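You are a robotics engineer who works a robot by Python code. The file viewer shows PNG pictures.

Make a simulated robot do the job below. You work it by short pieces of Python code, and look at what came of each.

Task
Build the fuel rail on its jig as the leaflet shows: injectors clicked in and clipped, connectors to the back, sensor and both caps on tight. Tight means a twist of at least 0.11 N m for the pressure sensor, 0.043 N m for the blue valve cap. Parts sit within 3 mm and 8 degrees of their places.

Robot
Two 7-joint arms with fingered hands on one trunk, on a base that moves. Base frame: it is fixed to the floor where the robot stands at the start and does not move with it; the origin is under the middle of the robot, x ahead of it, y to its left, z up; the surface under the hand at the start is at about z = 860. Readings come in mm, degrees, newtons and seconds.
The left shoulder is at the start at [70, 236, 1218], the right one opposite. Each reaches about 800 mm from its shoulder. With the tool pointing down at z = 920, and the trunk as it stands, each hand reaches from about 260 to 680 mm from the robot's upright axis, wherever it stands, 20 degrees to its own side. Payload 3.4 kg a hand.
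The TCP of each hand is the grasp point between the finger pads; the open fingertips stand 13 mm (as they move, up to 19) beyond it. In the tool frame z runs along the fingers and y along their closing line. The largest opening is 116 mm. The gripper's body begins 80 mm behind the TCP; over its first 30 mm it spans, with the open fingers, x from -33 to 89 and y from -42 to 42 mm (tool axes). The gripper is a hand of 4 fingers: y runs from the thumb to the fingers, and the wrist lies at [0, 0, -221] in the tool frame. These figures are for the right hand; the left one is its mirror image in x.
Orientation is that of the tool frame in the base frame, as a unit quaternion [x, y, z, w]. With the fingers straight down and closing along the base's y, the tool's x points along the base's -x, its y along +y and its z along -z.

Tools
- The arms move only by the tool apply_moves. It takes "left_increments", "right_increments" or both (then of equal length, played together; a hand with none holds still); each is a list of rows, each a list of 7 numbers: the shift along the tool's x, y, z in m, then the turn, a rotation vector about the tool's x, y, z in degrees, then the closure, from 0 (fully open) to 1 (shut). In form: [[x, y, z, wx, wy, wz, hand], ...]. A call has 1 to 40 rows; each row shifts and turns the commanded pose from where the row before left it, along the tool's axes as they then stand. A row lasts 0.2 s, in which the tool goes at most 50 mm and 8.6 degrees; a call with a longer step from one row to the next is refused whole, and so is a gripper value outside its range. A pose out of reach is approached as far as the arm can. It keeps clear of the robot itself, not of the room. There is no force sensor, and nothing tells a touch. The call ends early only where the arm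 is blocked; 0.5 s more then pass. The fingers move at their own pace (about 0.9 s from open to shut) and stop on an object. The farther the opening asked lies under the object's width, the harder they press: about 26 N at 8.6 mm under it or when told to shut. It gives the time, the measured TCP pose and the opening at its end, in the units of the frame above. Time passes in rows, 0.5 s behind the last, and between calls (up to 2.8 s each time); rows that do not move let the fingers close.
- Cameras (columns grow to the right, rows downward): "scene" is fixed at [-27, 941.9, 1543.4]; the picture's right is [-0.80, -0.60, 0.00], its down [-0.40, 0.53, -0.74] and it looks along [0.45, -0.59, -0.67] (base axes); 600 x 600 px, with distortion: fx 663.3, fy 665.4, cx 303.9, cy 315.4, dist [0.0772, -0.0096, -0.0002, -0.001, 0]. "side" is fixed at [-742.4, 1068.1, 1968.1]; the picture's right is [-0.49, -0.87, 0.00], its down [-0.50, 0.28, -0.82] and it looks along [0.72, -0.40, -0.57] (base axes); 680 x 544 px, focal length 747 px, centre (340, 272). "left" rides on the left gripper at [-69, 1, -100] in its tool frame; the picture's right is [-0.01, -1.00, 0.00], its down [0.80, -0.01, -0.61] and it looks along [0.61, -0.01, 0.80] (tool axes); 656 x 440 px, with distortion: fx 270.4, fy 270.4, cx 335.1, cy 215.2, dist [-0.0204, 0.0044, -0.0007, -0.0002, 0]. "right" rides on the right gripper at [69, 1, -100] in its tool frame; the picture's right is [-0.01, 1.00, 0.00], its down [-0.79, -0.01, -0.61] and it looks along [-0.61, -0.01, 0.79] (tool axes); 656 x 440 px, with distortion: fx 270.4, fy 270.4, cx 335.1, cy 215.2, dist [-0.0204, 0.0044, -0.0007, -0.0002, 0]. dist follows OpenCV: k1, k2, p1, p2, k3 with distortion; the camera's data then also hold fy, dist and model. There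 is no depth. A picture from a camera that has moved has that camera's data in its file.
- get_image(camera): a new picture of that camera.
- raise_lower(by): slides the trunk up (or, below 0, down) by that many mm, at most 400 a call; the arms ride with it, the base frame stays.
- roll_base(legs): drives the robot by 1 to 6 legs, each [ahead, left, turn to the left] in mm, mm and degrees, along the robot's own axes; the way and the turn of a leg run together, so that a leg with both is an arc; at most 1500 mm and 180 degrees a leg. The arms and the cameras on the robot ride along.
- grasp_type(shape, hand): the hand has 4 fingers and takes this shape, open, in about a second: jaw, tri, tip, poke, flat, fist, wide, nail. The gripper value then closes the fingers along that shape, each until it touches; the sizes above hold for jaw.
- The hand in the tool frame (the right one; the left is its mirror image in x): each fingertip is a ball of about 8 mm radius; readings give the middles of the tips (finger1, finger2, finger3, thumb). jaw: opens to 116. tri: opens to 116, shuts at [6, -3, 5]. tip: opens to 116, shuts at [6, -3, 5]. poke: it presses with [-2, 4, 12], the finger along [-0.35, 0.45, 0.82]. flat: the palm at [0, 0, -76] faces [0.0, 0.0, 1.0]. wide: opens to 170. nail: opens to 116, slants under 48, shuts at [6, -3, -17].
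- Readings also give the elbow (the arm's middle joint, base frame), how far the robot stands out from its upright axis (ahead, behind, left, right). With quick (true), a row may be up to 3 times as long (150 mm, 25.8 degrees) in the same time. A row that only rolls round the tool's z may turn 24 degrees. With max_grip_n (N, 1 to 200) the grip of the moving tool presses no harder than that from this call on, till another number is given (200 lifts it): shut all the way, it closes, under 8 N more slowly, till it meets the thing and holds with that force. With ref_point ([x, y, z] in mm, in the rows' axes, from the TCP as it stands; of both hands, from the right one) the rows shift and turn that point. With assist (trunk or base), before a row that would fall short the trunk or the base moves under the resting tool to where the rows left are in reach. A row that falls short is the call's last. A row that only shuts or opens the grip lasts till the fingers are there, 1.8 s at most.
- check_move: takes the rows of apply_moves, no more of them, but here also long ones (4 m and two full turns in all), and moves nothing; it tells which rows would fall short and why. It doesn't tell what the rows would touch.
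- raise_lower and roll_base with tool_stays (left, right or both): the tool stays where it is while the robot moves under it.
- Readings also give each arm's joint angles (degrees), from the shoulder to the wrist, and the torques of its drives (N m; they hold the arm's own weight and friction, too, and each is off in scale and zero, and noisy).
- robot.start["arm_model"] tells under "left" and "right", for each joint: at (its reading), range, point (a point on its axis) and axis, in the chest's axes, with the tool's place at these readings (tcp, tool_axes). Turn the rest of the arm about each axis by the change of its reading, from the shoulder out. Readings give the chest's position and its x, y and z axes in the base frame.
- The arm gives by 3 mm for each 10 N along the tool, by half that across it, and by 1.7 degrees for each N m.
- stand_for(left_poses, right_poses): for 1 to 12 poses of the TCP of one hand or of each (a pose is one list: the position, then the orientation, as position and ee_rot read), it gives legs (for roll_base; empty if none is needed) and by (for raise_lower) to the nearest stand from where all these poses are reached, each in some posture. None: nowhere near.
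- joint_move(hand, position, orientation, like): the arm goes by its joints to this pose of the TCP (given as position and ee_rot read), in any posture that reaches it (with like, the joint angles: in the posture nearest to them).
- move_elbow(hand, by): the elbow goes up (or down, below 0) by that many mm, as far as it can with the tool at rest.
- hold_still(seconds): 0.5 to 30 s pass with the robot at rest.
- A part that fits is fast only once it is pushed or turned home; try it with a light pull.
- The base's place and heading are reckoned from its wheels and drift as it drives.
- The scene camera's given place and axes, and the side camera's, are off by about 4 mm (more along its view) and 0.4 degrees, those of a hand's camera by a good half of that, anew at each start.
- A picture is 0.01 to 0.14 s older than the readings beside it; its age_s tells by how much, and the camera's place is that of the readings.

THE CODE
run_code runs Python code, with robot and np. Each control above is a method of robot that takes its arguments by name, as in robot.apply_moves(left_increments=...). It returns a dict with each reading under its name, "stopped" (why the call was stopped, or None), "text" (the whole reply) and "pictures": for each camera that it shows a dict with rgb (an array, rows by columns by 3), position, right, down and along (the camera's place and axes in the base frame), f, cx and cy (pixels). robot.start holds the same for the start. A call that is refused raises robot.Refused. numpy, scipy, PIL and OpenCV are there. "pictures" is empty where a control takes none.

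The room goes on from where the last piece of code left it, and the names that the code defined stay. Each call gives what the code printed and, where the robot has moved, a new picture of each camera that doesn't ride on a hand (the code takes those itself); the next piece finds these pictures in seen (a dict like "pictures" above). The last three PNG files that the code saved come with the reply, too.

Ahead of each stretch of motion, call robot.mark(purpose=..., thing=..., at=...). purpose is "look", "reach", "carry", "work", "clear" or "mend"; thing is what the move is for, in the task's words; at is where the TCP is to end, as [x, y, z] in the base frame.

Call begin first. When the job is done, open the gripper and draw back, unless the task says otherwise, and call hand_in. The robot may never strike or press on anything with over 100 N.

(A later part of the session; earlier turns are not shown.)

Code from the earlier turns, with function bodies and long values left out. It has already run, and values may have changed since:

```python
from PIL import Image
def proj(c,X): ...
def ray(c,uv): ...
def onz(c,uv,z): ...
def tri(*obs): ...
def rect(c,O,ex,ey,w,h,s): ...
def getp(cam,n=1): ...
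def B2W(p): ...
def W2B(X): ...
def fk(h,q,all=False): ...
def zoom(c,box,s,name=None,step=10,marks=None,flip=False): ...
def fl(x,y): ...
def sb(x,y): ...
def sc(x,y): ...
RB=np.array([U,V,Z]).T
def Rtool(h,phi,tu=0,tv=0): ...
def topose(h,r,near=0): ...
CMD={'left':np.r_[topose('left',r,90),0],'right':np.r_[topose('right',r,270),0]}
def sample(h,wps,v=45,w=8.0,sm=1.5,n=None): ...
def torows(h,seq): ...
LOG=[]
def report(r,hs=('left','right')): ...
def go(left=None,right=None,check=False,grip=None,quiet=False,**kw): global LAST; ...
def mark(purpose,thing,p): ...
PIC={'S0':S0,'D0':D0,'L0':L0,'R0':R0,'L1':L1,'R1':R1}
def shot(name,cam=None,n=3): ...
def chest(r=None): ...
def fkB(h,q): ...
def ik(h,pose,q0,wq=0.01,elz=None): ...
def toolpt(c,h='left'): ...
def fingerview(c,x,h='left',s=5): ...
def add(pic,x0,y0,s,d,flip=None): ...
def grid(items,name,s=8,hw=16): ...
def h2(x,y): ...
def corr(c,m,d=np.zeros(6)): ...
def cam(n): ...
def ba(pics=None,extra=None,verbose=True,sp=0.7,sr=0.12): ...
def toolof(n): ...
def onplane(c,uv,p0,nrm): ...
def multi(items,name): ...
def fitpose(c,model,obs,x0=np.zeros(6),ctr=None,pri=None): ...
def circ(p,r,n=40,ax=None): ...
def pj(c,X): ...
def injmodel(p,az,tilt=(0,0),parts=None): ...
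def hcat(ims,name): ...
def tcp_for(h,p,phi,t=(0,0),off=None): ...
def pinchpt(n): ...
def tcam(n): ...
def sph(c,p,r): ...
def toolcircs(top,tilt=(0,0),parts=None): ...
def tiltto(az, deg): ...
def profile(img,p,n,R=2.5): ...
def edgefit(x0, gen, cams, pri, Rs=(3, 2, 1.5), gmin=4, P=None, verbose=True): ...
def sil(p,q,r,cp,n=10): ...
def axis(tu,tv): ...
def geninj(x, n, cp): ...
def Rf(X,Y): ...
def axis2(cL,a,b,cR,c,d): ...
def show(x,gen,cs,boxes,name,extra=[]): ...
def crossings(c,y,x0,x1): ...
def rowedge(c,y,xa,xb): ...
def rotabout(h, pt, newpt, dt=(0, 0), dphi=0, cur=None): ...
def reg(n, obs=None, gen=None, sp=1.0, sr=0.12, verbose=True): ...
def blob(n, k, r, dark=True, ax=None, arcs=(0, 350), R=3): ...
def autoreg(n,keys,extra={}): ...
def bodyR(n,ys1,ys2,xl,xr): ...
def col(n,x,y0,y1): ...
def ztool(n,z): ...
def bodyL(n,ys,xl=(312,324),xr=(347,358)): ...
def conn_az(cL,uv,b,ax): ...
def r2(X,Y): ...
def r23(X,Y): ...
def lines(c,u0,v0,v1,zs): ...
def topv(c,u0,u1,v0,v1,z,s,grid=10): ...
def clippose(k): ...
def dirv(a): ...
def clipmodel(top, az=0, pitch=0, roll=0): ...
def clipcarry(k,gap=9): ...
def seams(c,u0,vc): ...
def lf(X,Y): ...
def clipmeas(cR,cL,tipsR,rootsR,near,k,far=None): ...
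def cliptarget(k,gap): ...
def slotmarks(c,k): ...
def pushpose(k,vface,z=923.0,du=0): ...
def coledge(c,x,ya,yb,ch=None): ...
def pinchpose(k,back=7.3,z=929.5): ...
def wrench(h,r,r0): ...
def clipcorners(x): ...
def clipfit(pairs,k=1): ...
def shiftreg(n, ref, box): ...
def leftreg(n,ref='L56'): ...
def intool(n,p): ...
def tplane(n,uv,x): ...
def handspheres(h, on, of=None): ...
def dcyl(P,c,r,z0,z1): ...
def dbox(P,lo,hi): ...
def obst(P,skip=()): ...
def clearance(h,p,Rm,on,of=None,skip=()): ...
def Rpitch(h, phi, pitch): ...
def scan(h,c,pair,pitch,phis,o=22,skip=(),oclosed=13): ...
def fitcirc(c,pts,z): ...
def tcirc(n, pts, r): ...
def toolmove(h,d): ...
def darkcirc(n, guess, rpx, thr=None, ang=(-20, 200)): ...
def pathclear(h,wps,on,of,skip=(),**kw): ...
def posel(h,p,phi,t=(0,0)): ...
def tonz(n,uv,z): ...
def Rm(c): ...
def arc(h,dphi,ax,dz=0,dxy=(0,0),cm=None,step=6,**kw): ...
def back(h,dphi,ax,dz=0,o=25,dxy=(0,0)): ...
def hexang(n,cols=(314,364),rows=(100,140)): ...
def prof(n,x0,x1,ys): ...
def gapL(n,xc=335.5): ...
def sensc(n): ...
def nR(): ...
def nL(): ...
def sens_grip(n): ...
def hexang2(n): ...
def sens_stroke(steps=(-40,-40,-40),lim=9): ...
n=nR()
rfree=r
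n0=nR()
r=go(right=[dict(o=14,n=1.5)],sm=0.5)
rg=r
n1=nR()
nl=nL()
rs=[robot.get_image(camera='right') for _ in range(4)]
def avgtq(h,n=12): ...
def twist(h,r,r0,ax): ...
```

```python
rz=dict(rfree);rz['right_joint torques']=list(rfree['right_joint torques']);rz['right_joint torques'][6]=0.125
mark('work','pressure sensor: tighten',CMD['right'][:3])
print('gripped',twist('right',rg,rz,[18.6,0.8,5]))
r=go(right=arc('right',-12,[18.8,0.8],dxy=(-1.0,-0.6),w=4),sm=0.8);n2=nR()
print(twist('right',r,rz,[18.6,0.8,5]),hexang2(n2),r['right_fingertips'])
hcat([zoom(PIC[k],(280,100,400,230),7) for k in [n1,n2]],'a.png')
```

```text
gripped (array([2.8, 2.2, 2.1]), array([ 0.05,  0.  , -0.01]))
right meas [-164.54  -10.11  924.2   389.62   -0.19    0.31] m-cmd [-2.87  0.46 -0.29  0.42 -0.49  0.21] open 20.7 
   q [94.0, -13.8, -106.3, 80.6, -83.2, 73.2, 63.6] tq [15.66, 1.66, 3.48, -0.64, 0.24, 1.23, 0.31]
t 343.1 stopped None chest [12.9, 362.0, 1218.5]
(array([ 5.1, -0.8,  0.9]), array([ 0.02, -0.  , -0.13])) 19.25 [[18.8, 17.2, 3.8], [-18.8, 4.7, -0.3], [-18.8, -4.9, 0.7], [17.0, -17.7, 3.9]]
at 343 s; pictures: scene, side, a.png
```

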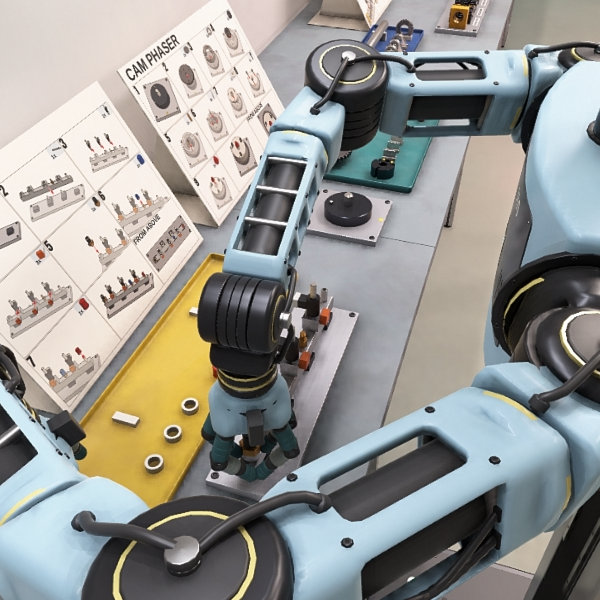

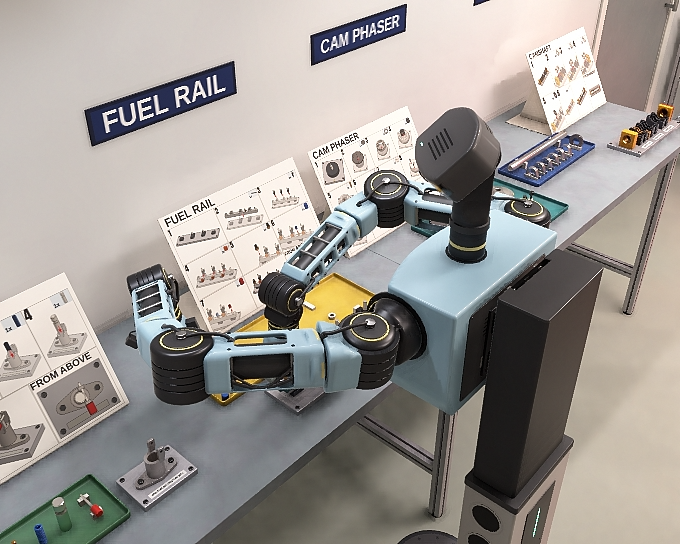

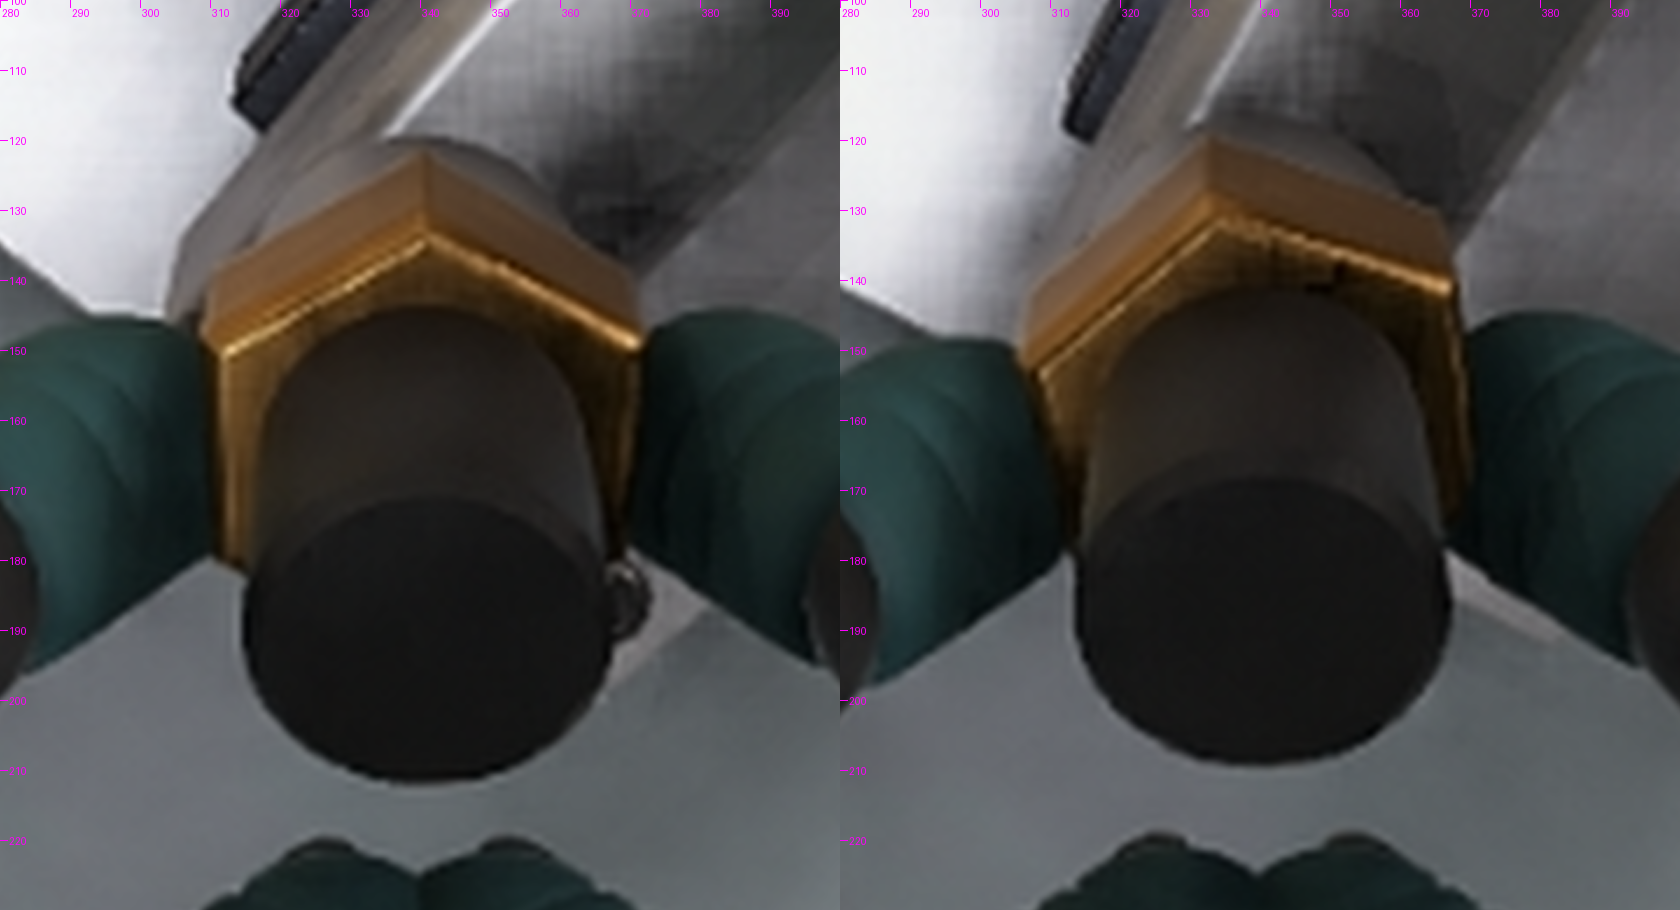

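```python
r=go(right=arc('right',-12,[19.5,0.5],dxy=(-1.2,0.2),w=4),sm=0.8);n3=nR()
print(twist('right',r,rz,[19.5,0.5,5]),hexang2(n3),r['right_fingertips'])
hcat([zoom(PIC[k],(280,100,400,230),7) for k in [n2,n3]],'a.png')
```

```text
right meas [-164.29   -5.97  923.8   377.35   -0.16    0.16] m-cmd [ 0.09  0.61 -0.71  0.15 -0.46  0.06] open 19.6 
   q [94.1, -14.3, -106.6, 79.1, -82.5, 73.2, 74.7] tq [14.78, 0.58, 4.03, -0.9, 0.24, 0.62, 0.27]
t 344.5 stopped None chest [13.6, 361.2, 1219.0]
(array([ 2.4, -0.9, -0.5]), array([ 0.01, -0.01, -0.12])) 7.0 [[18.8, 17.2, 3.8], [-18.8, 4.7, -0.3], [-18.8, -4.9, 0.7], [18.9, -18.3, 4.3]]
at 345 s; pictures: scene, side, a.png
```

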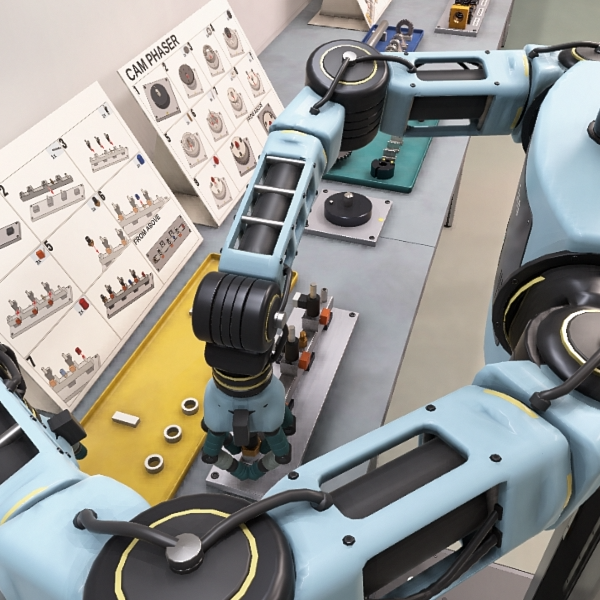

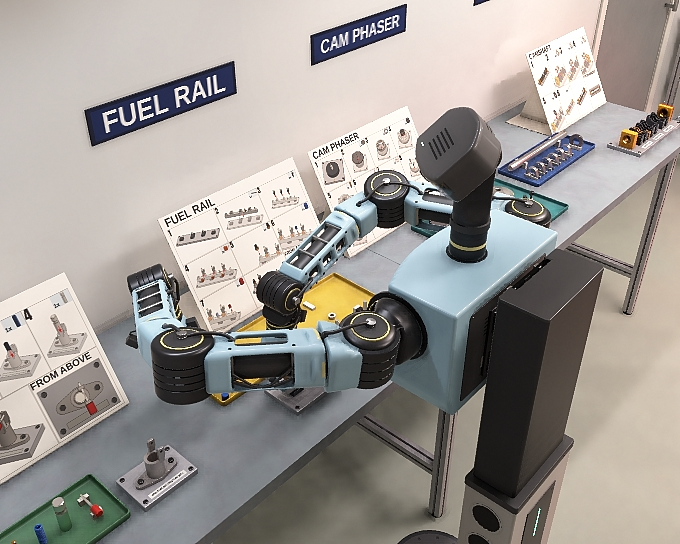

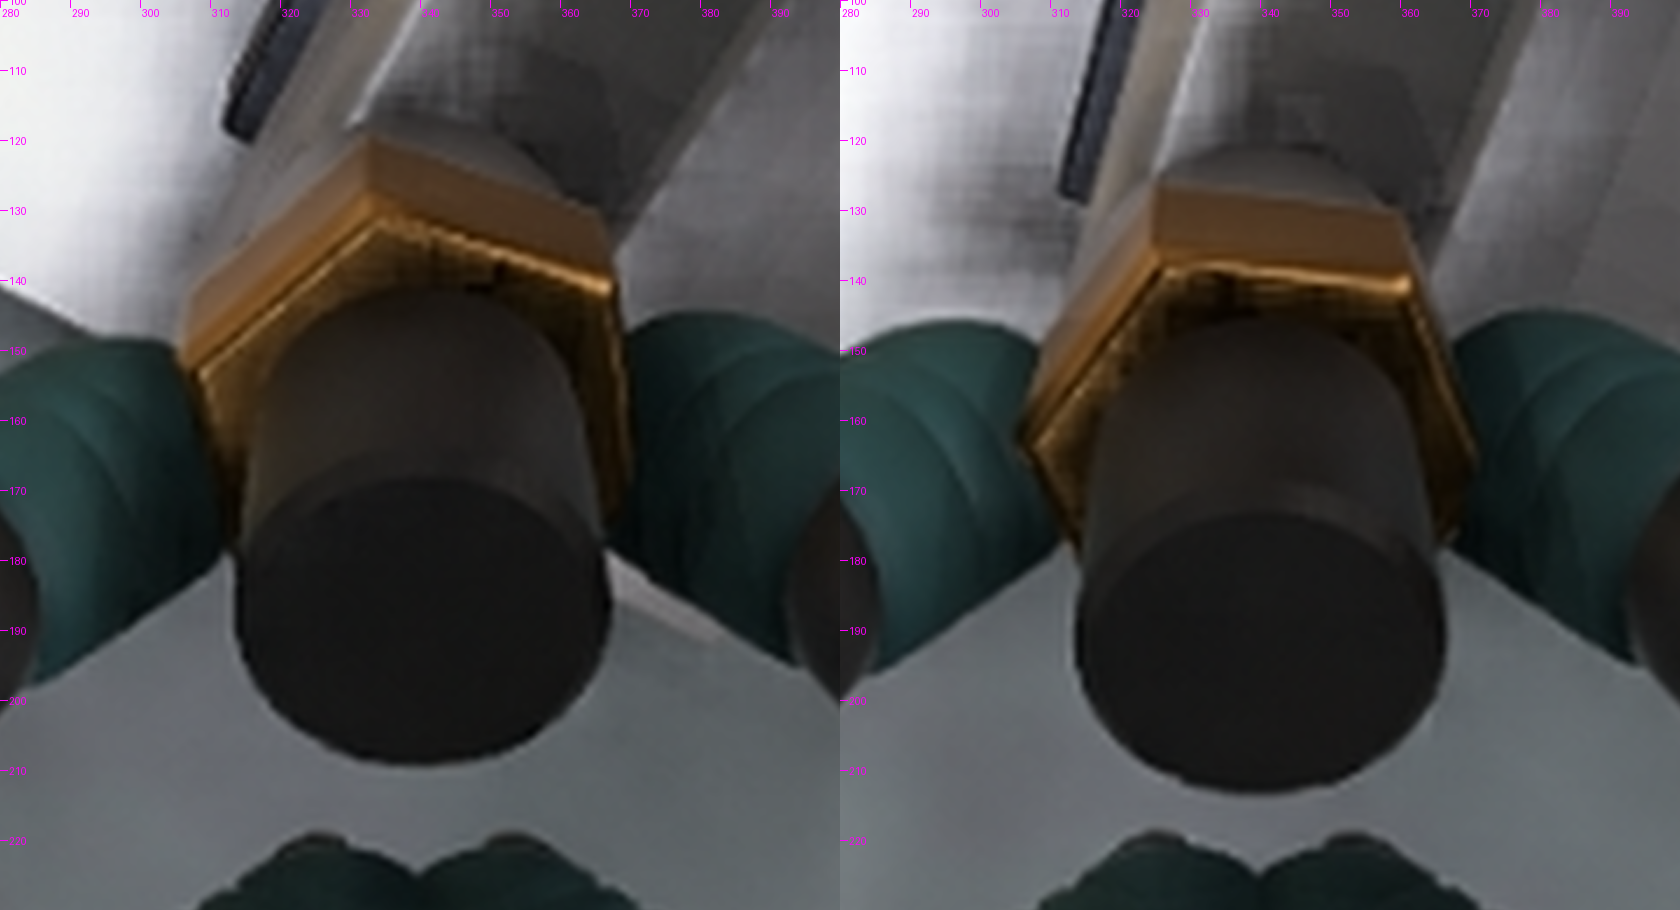

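```python
r=go(right=[dict(c=1.0,n=1.0)],sm=0.3,grip=60);n4=nR()
print(twist('right',r,rz,[18.8,0.5,5]),hexang2(n4),r['right_fingertips'])
hcat([zoom(PIC[k],(270,100,410,260),6) for k in [n3,n4]],'a.png')
```

```text
right meas [-164.38   -5.94  923.7   377.35   -0.16    0.16] m-cmd [-0.    0.64 -0.81  0.15 -0.46  0.06] open 19.7 
   q [94.1, -14.3, -106.6, 79.1, -82.5, 73.2, 74.8] tq [14.76, 1.2, 4.16, -0.92, 0.31, 0.57, 0.25]
t 348.5 stopped None chest [13.7, 361.2, 1219.0]
(array([ 2.3, -1. , -0.3]), array([-0.03,  0.01, -0.1 ])) 7.0 [[19.2, 16.6, 4.0], [-18.8, 4.7, -0.3], [-18.8, -4.9, 0.7], [18.4, -17.2, 4.2]]
at 349 s; pictures: scene, side, a.png
```

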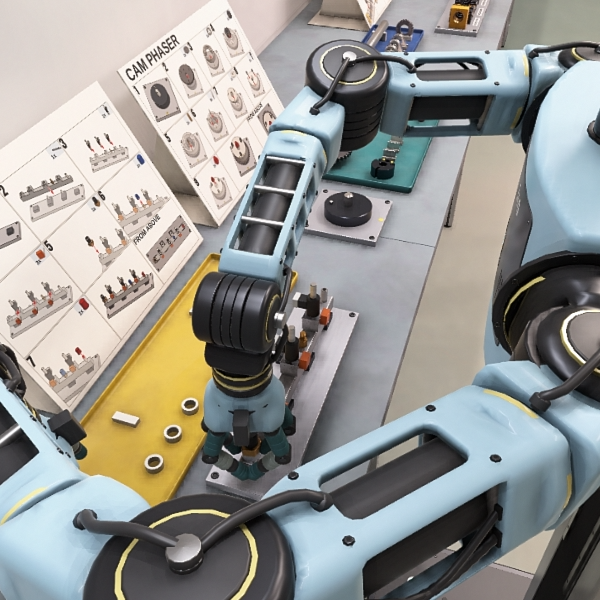

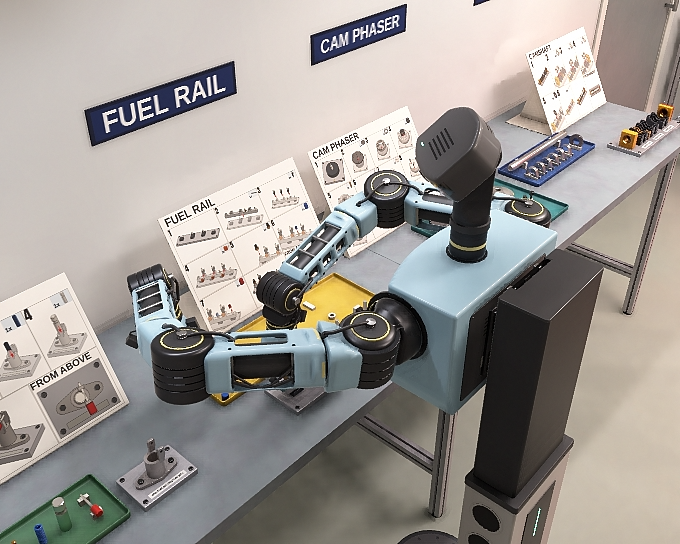

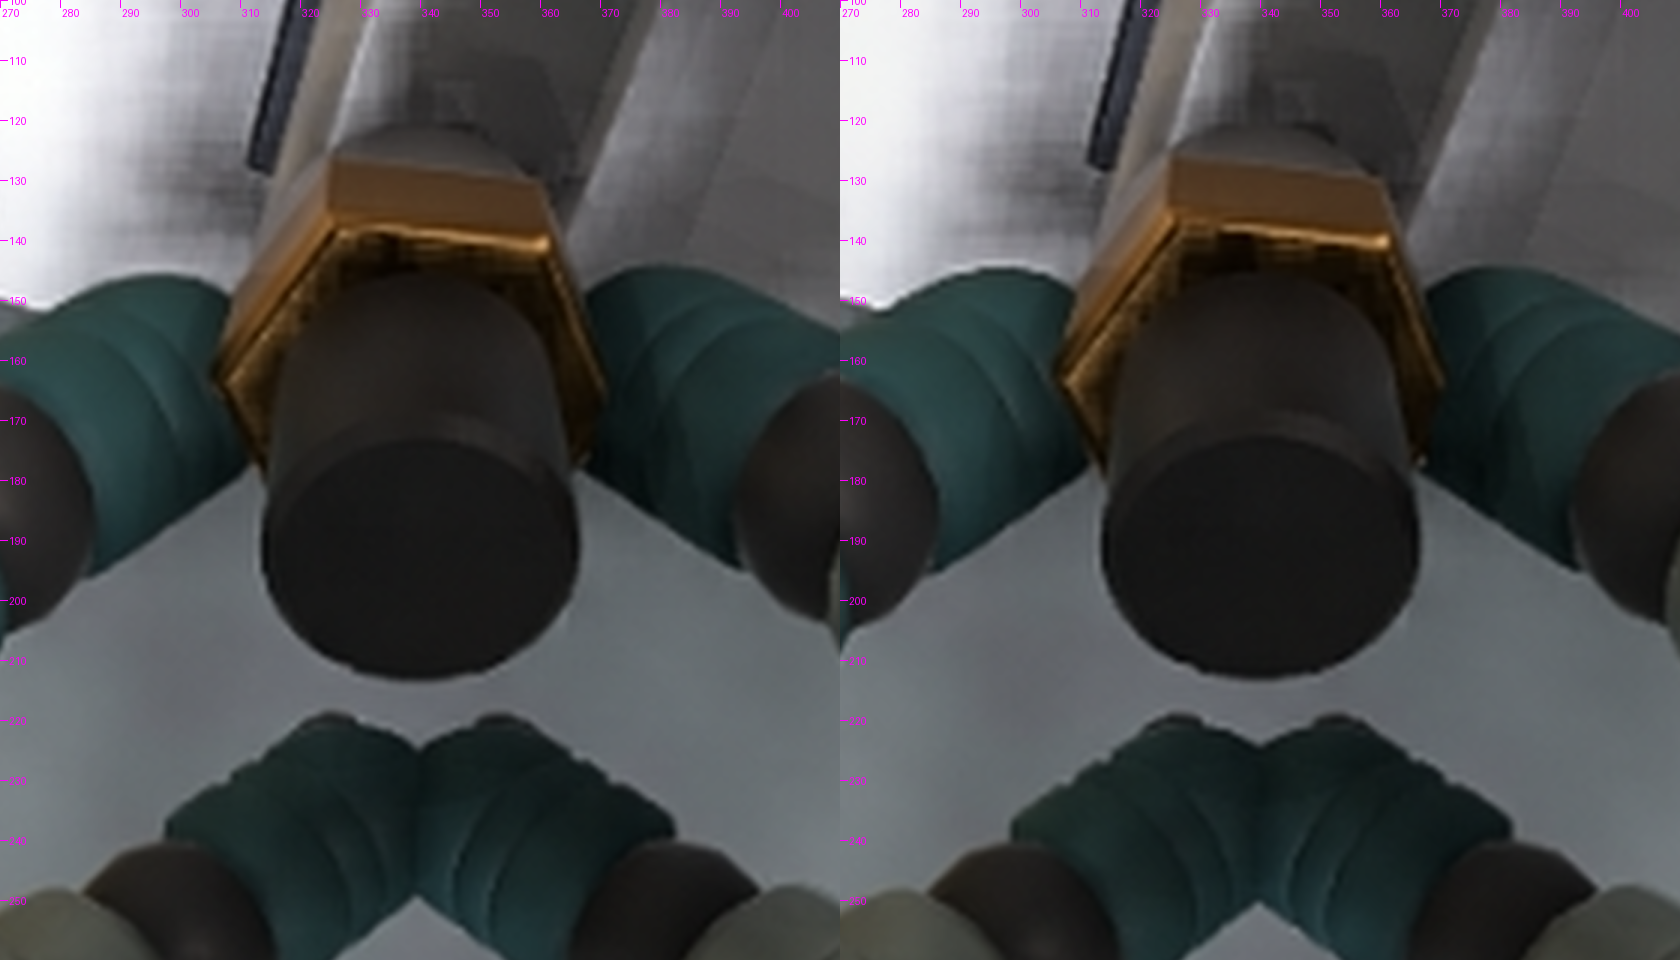

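```python
cm=CMD['right'].copy();cen=cm[:3]+toolmove('right',[18.4,0.4,5])
pT=tcp_for('right',cen+[0,0,13.3],412,t=cm[4:6],off=[18.6,0.8,5])
mark('reach','pressure sensor: shoulder of the hex',pT)
r=go(right=[dict(o=32,n=1.8),dict(p=pT,phi=412),dict(o=24,n=0.5)],sm=1.0,grip=200);n=nR();rfree=r
print(sensc(n))
zoom(PIC[n],(280,90,400,220),7,'a.png');print(hexang2(n))
```

```text
right meas [-158.98  -15.81  938.1   411.64   -0.2     0.11] m-cmd [-0.21 -0.12  0.35 -0.36 -0.5   0.01] open 23.5 
   q [94.8, -12.6, -104.5, 82.8, -83.2, 75.1, 42.6] tq [14.62, 0.83, 5.15, -0.89, -0.15, -0.05, 0.11]
t 351.9 stopped None chest [14.2, 360.6, 1219.1]
(array([21.21,  2.26, -8.43]), np.float64(0.09848303571926742))
-18.25
at 352 s; pictures: scene, side, a.png
```

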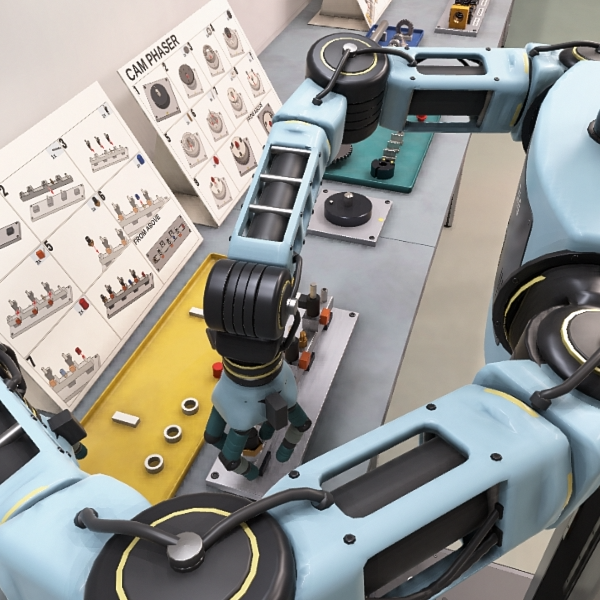

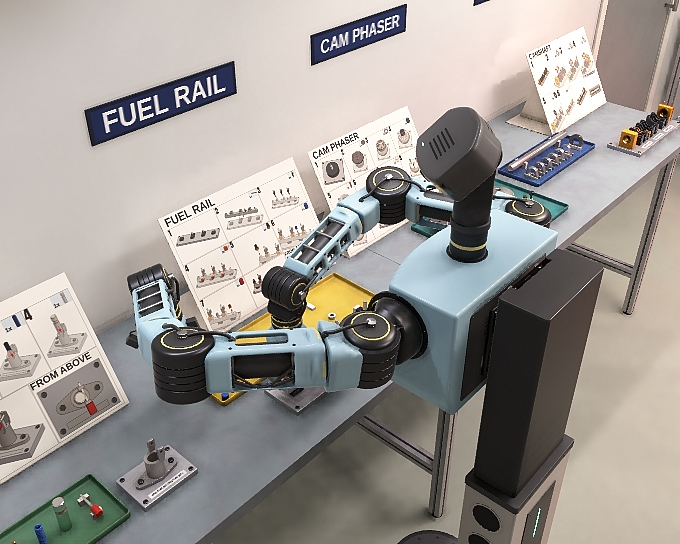

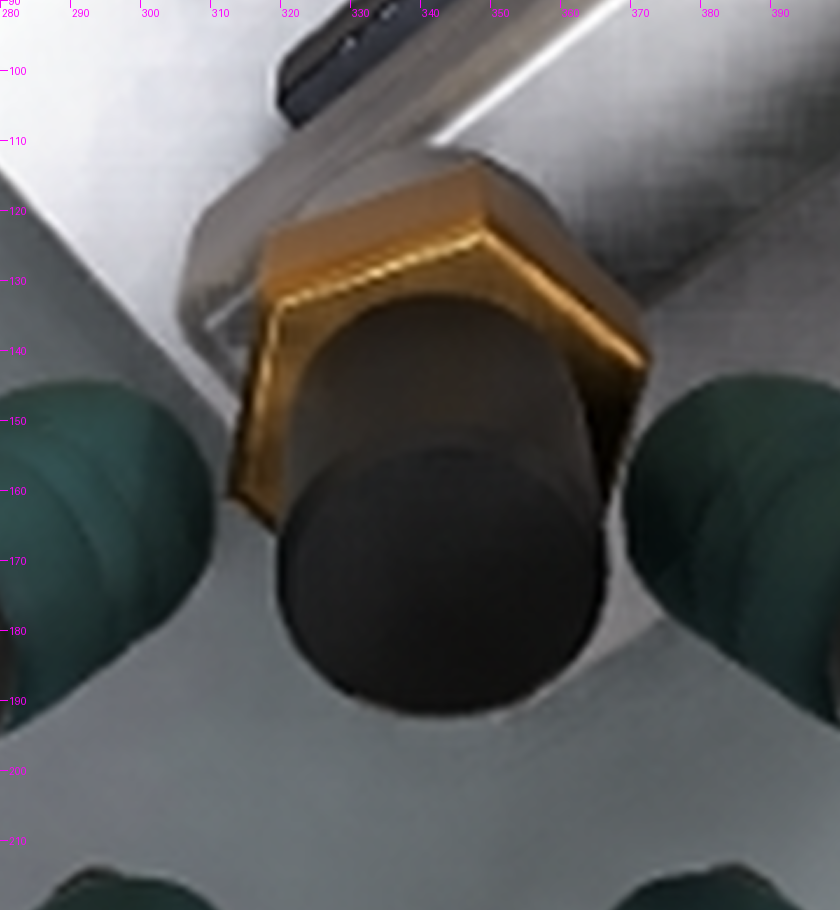

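```python
rz=dict(rfree);rz['right_joint torques']=list(rfree['right_joint torques']);rz['right_joint torques'][6]=0.125
r=go(right=[dict(d=toolmove('right',[1.9,1.1,0]),o=21,v=2),dict(o=8,n=1.5)],sm=0.6,quiet=True);n1=nR()
print('gripped',twist('right',r,rz,[18.6,0.8,5]),r['right_grip_width'])
mark('work','pressure sensor: tighten',CMD['right'][:3]+[0,0,-4])
r=go(right=[dict(d=[0,0,-9],v=3)],sm=0.8);n2=nR()
print('pressed',twist('right',r,rz,[18.6,0.8,5]),r['right_fingertips'])
hcat([zoom(PIC[k],(280,100,400,230),7) for k in [n1,n2]],'a.png')
zoom(PIC[nL()],(310,262,365,320),14,'b.png',flip=True)
```

```text
gripped (array([-0. ,  0.3,  1.5]), array([-0.02, -0.01,  0.02])) 15.1
right meas [-157.77  -14.74  936.3   411.62    0.4    -0.22] m-cmd [-1.04  0.13  7.55 -0.38  0.1  -0.32] open 15.0 
   q [94.8, -12.8, -104.9, 82.4, -83.6, 75.0, 42.6] tq [6.01, 0.05, -1.23, -0.09, 0.3, -0.52, 0.07]
t 354.9 stopped None chest [13.0, 358.7, 1220.3]
pressed (array([ -0.7,  -0.3, -24.3]), array([-0.04, -0.  ,  0.05])) [[18.6, 13.9, 2.9], [-19.0, 4.6, 0.6], [-18.5, -4.7, 0.9], [19.1, -12.4, 2.8]]
at 355 s; pictures: scene, side, a.png, b.png
```

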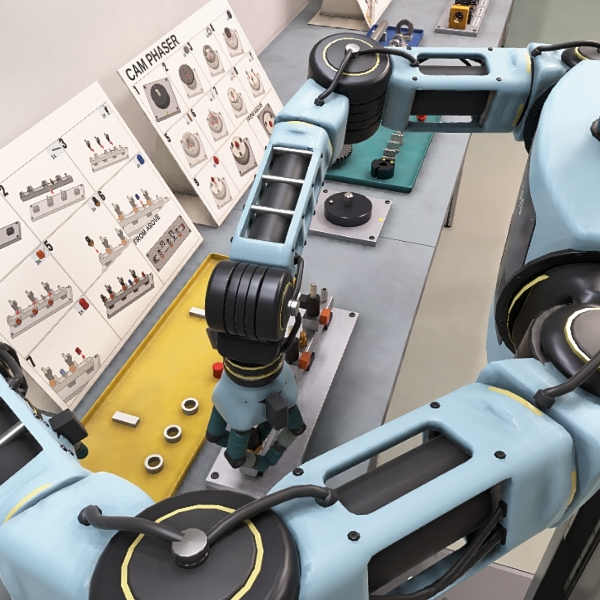

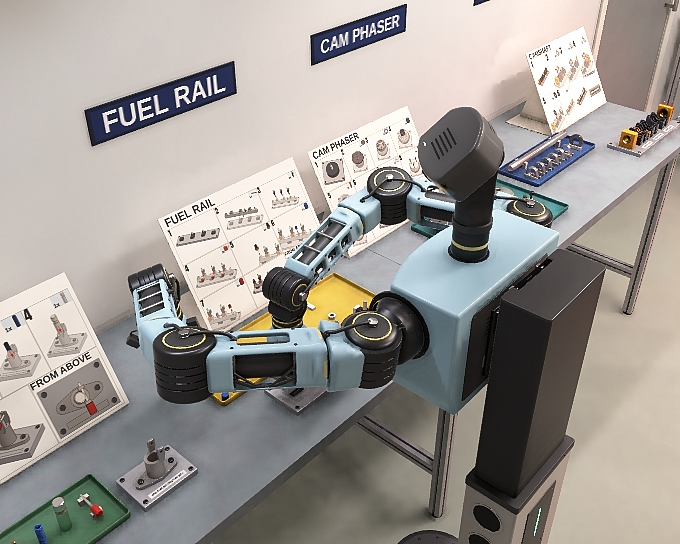

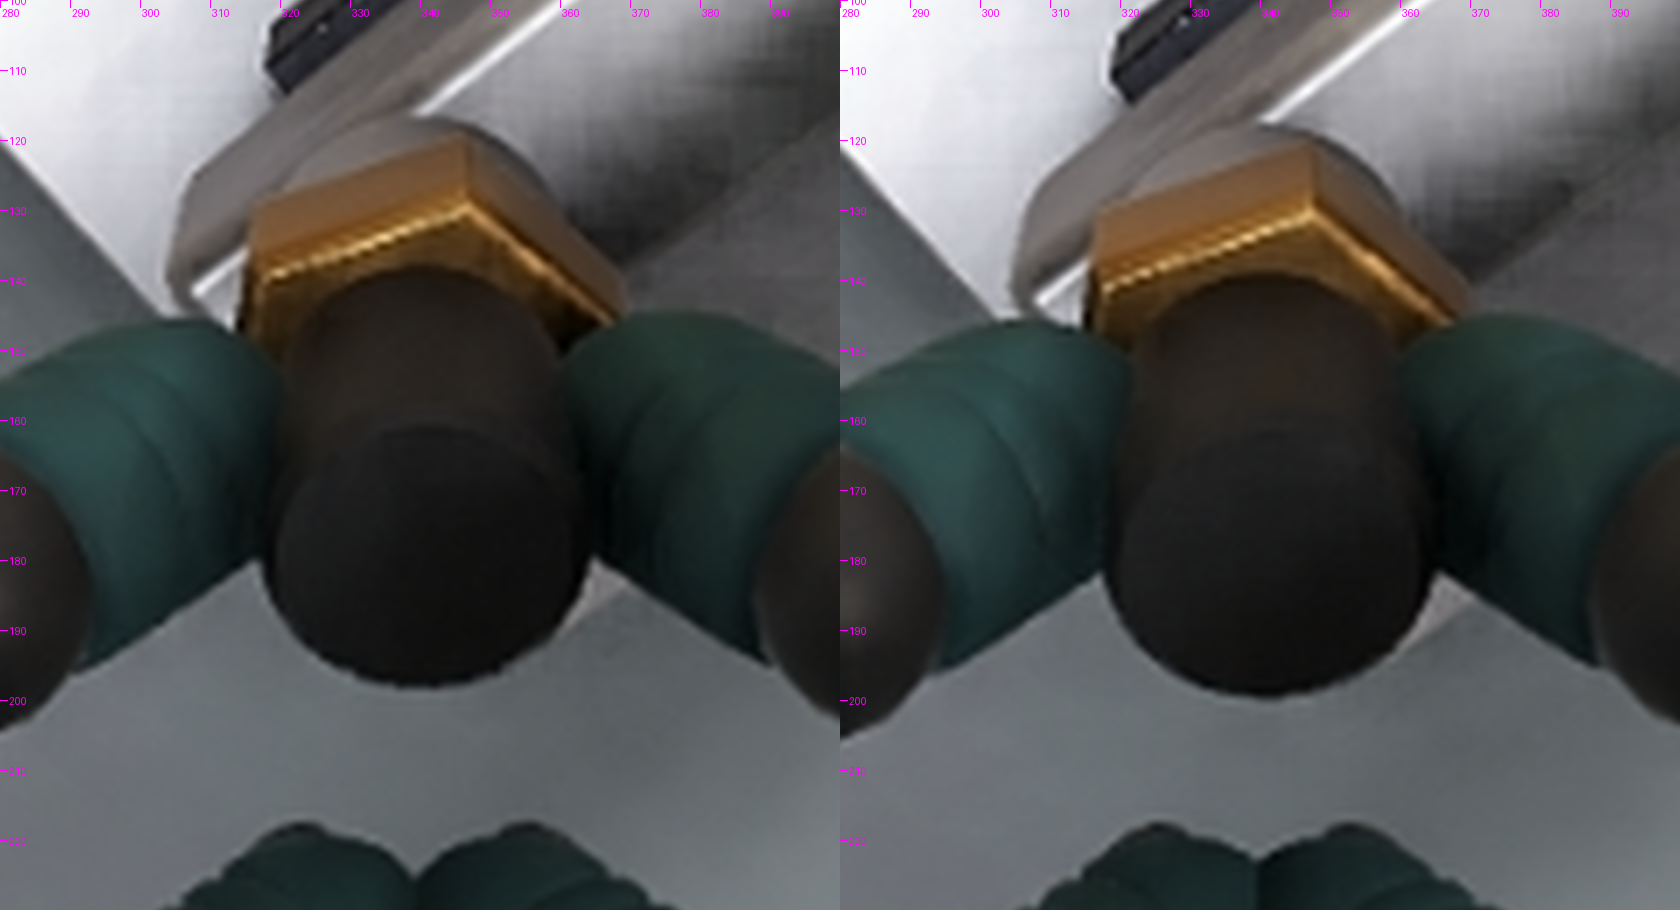

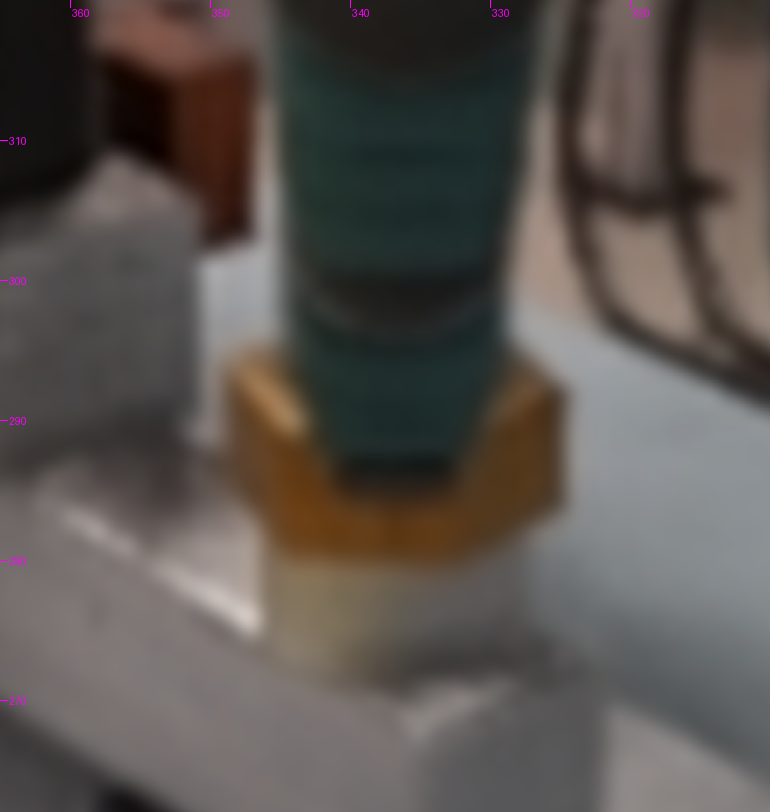

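```python
r=go(right=arc('right',-15,[18.2,0.9],w=4),sm=0.8);n3=nR()
print(twist('right',r,rz,[18.2,0.9,5]),hexang2(n2),hexang2(n3),r['right_fingertips'])
hcat([zoom(PIC[k],(280,100,400,230),7) for k in [n2,n3]],'a.png')
```

```text
right meas [-160.62  -11.03  936.    397.59    0.37   -0.27] m-cmd [-0.73  0.29  7.22  0.59  0.07 -0.37] open 14.9 
   q [94.9, -13.6, -105.2, 80.9, -83.0, 75.1, 55.6] tq [5.87, -0.55, -0.12, -0.69, 0.61, -0.7, 0.45]
t 356.3 stopped None chest [13.5, 358.4, 1220.2]
(array([ -1.3,  -1.5, -22.1]), array([-0.09, -0.01, -0.32])) -18.25 -25.0 [[18.6, 13.9, 2.9], [-19.0, 4.6, 0.6], [-18.5, -4.7, 0.9], [17.3, -12.6, 3.4]]
at 356 s; pictures: scene, side, a.png
```

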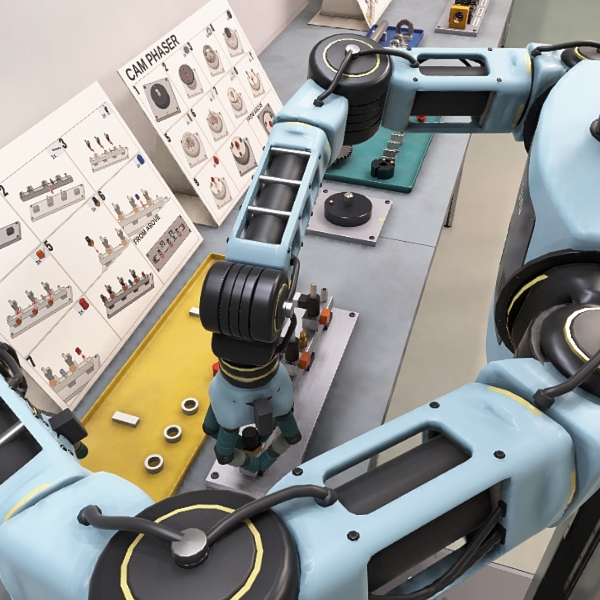

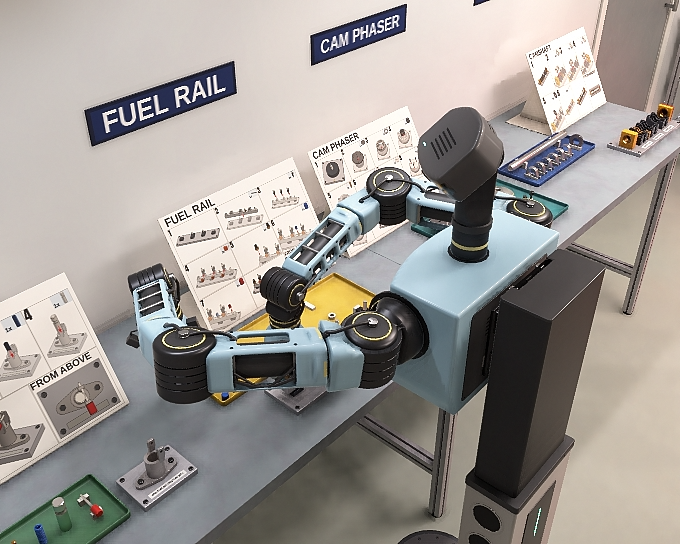

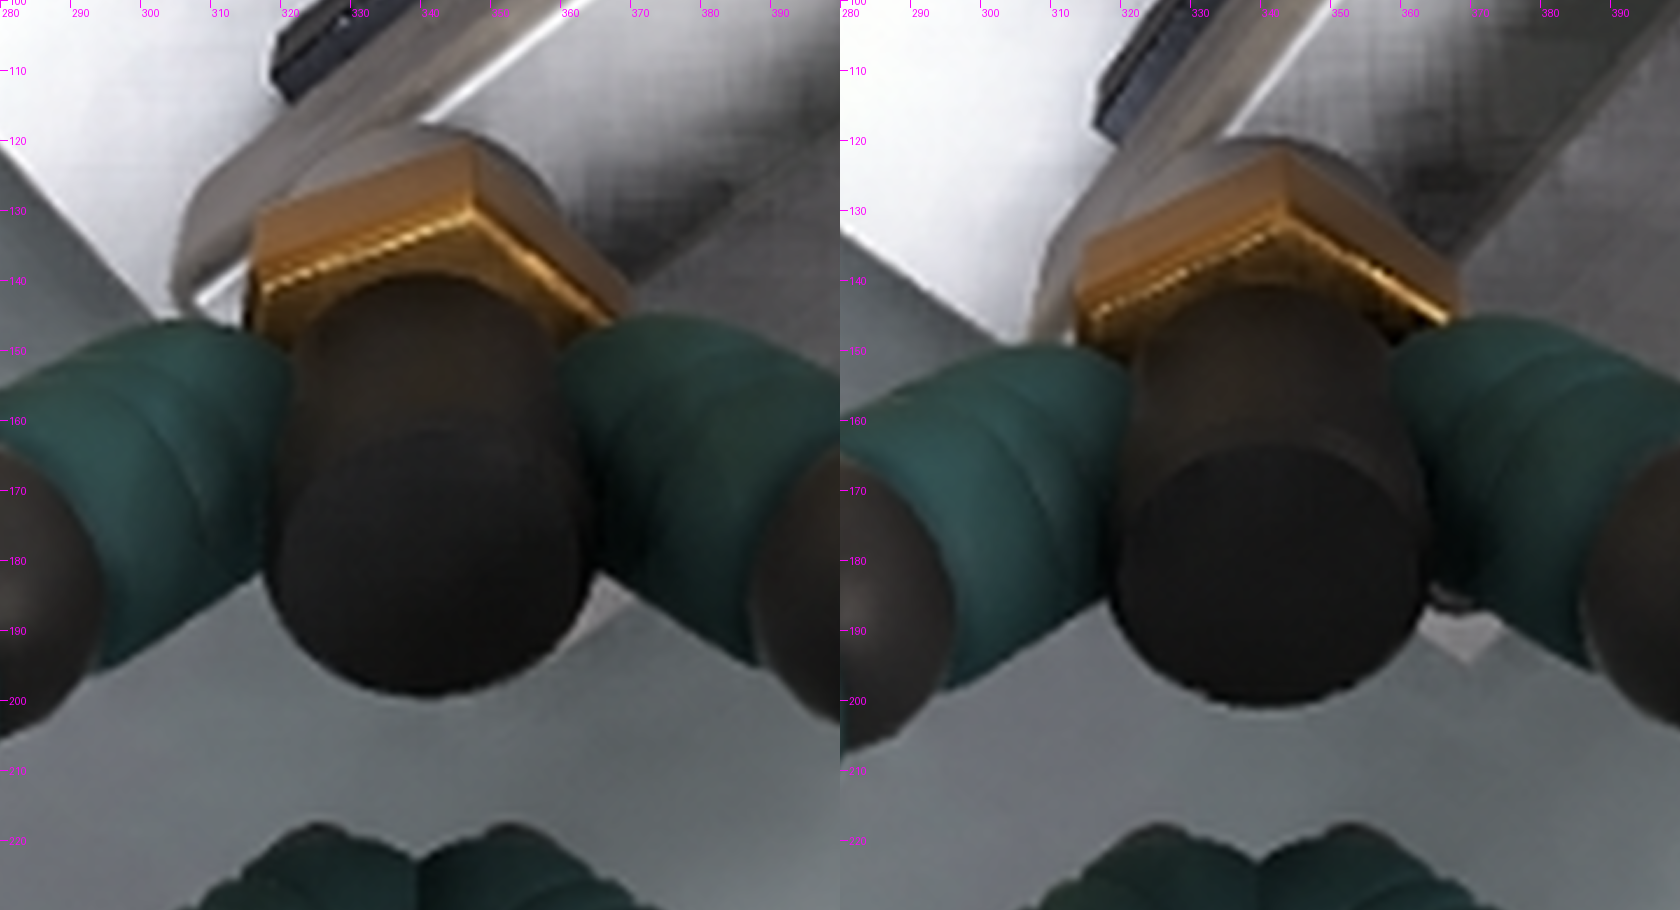

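```python
mark('clear','pressure sensor',CMD['right'][:3]+[0,0,30])
r=go(right=[dict(d=[0,0,7],v=4),dict(d=[0,0,1.5],o=30,n=1.6),dict(d=[0,0,22],v=14)],sm=0.8);n=nR();nl=nL()
print(PIC[n]['meas'])
Image.fromarray(PIC[n]['rgb']).resize((1312,880),Image.LANCZOS).save('a.png')
zoom(PIC[n],(290,70,390,190),8,'b.png');print(hexang2(n))
zoom(PIC[nl],(300,240,440,350),8,'c.png',flip=True)
```

```text
right meas [-159.52  -11.51  956.7   396.87   -0.03    0.16] m-cmd [ 0.37 -0.19 -2.58 -0.13 -0.33  0.06] open 30.4 
   q [97.0, -12.0, -102.7, 82.8, -81.4, 76.6, 56.6] tq [16.16, 1.08, 5.42, -1.21, 0.03, 0.1, 0.11]
t 358.0 stopped None chest [14.7, 361.1, 1218.9]
[-159.52  -11.51  956.7   396.87   -0.03    0.16]
-25.75
at 358 s; pictures: scene, side, a.png, b.png, c.png
```

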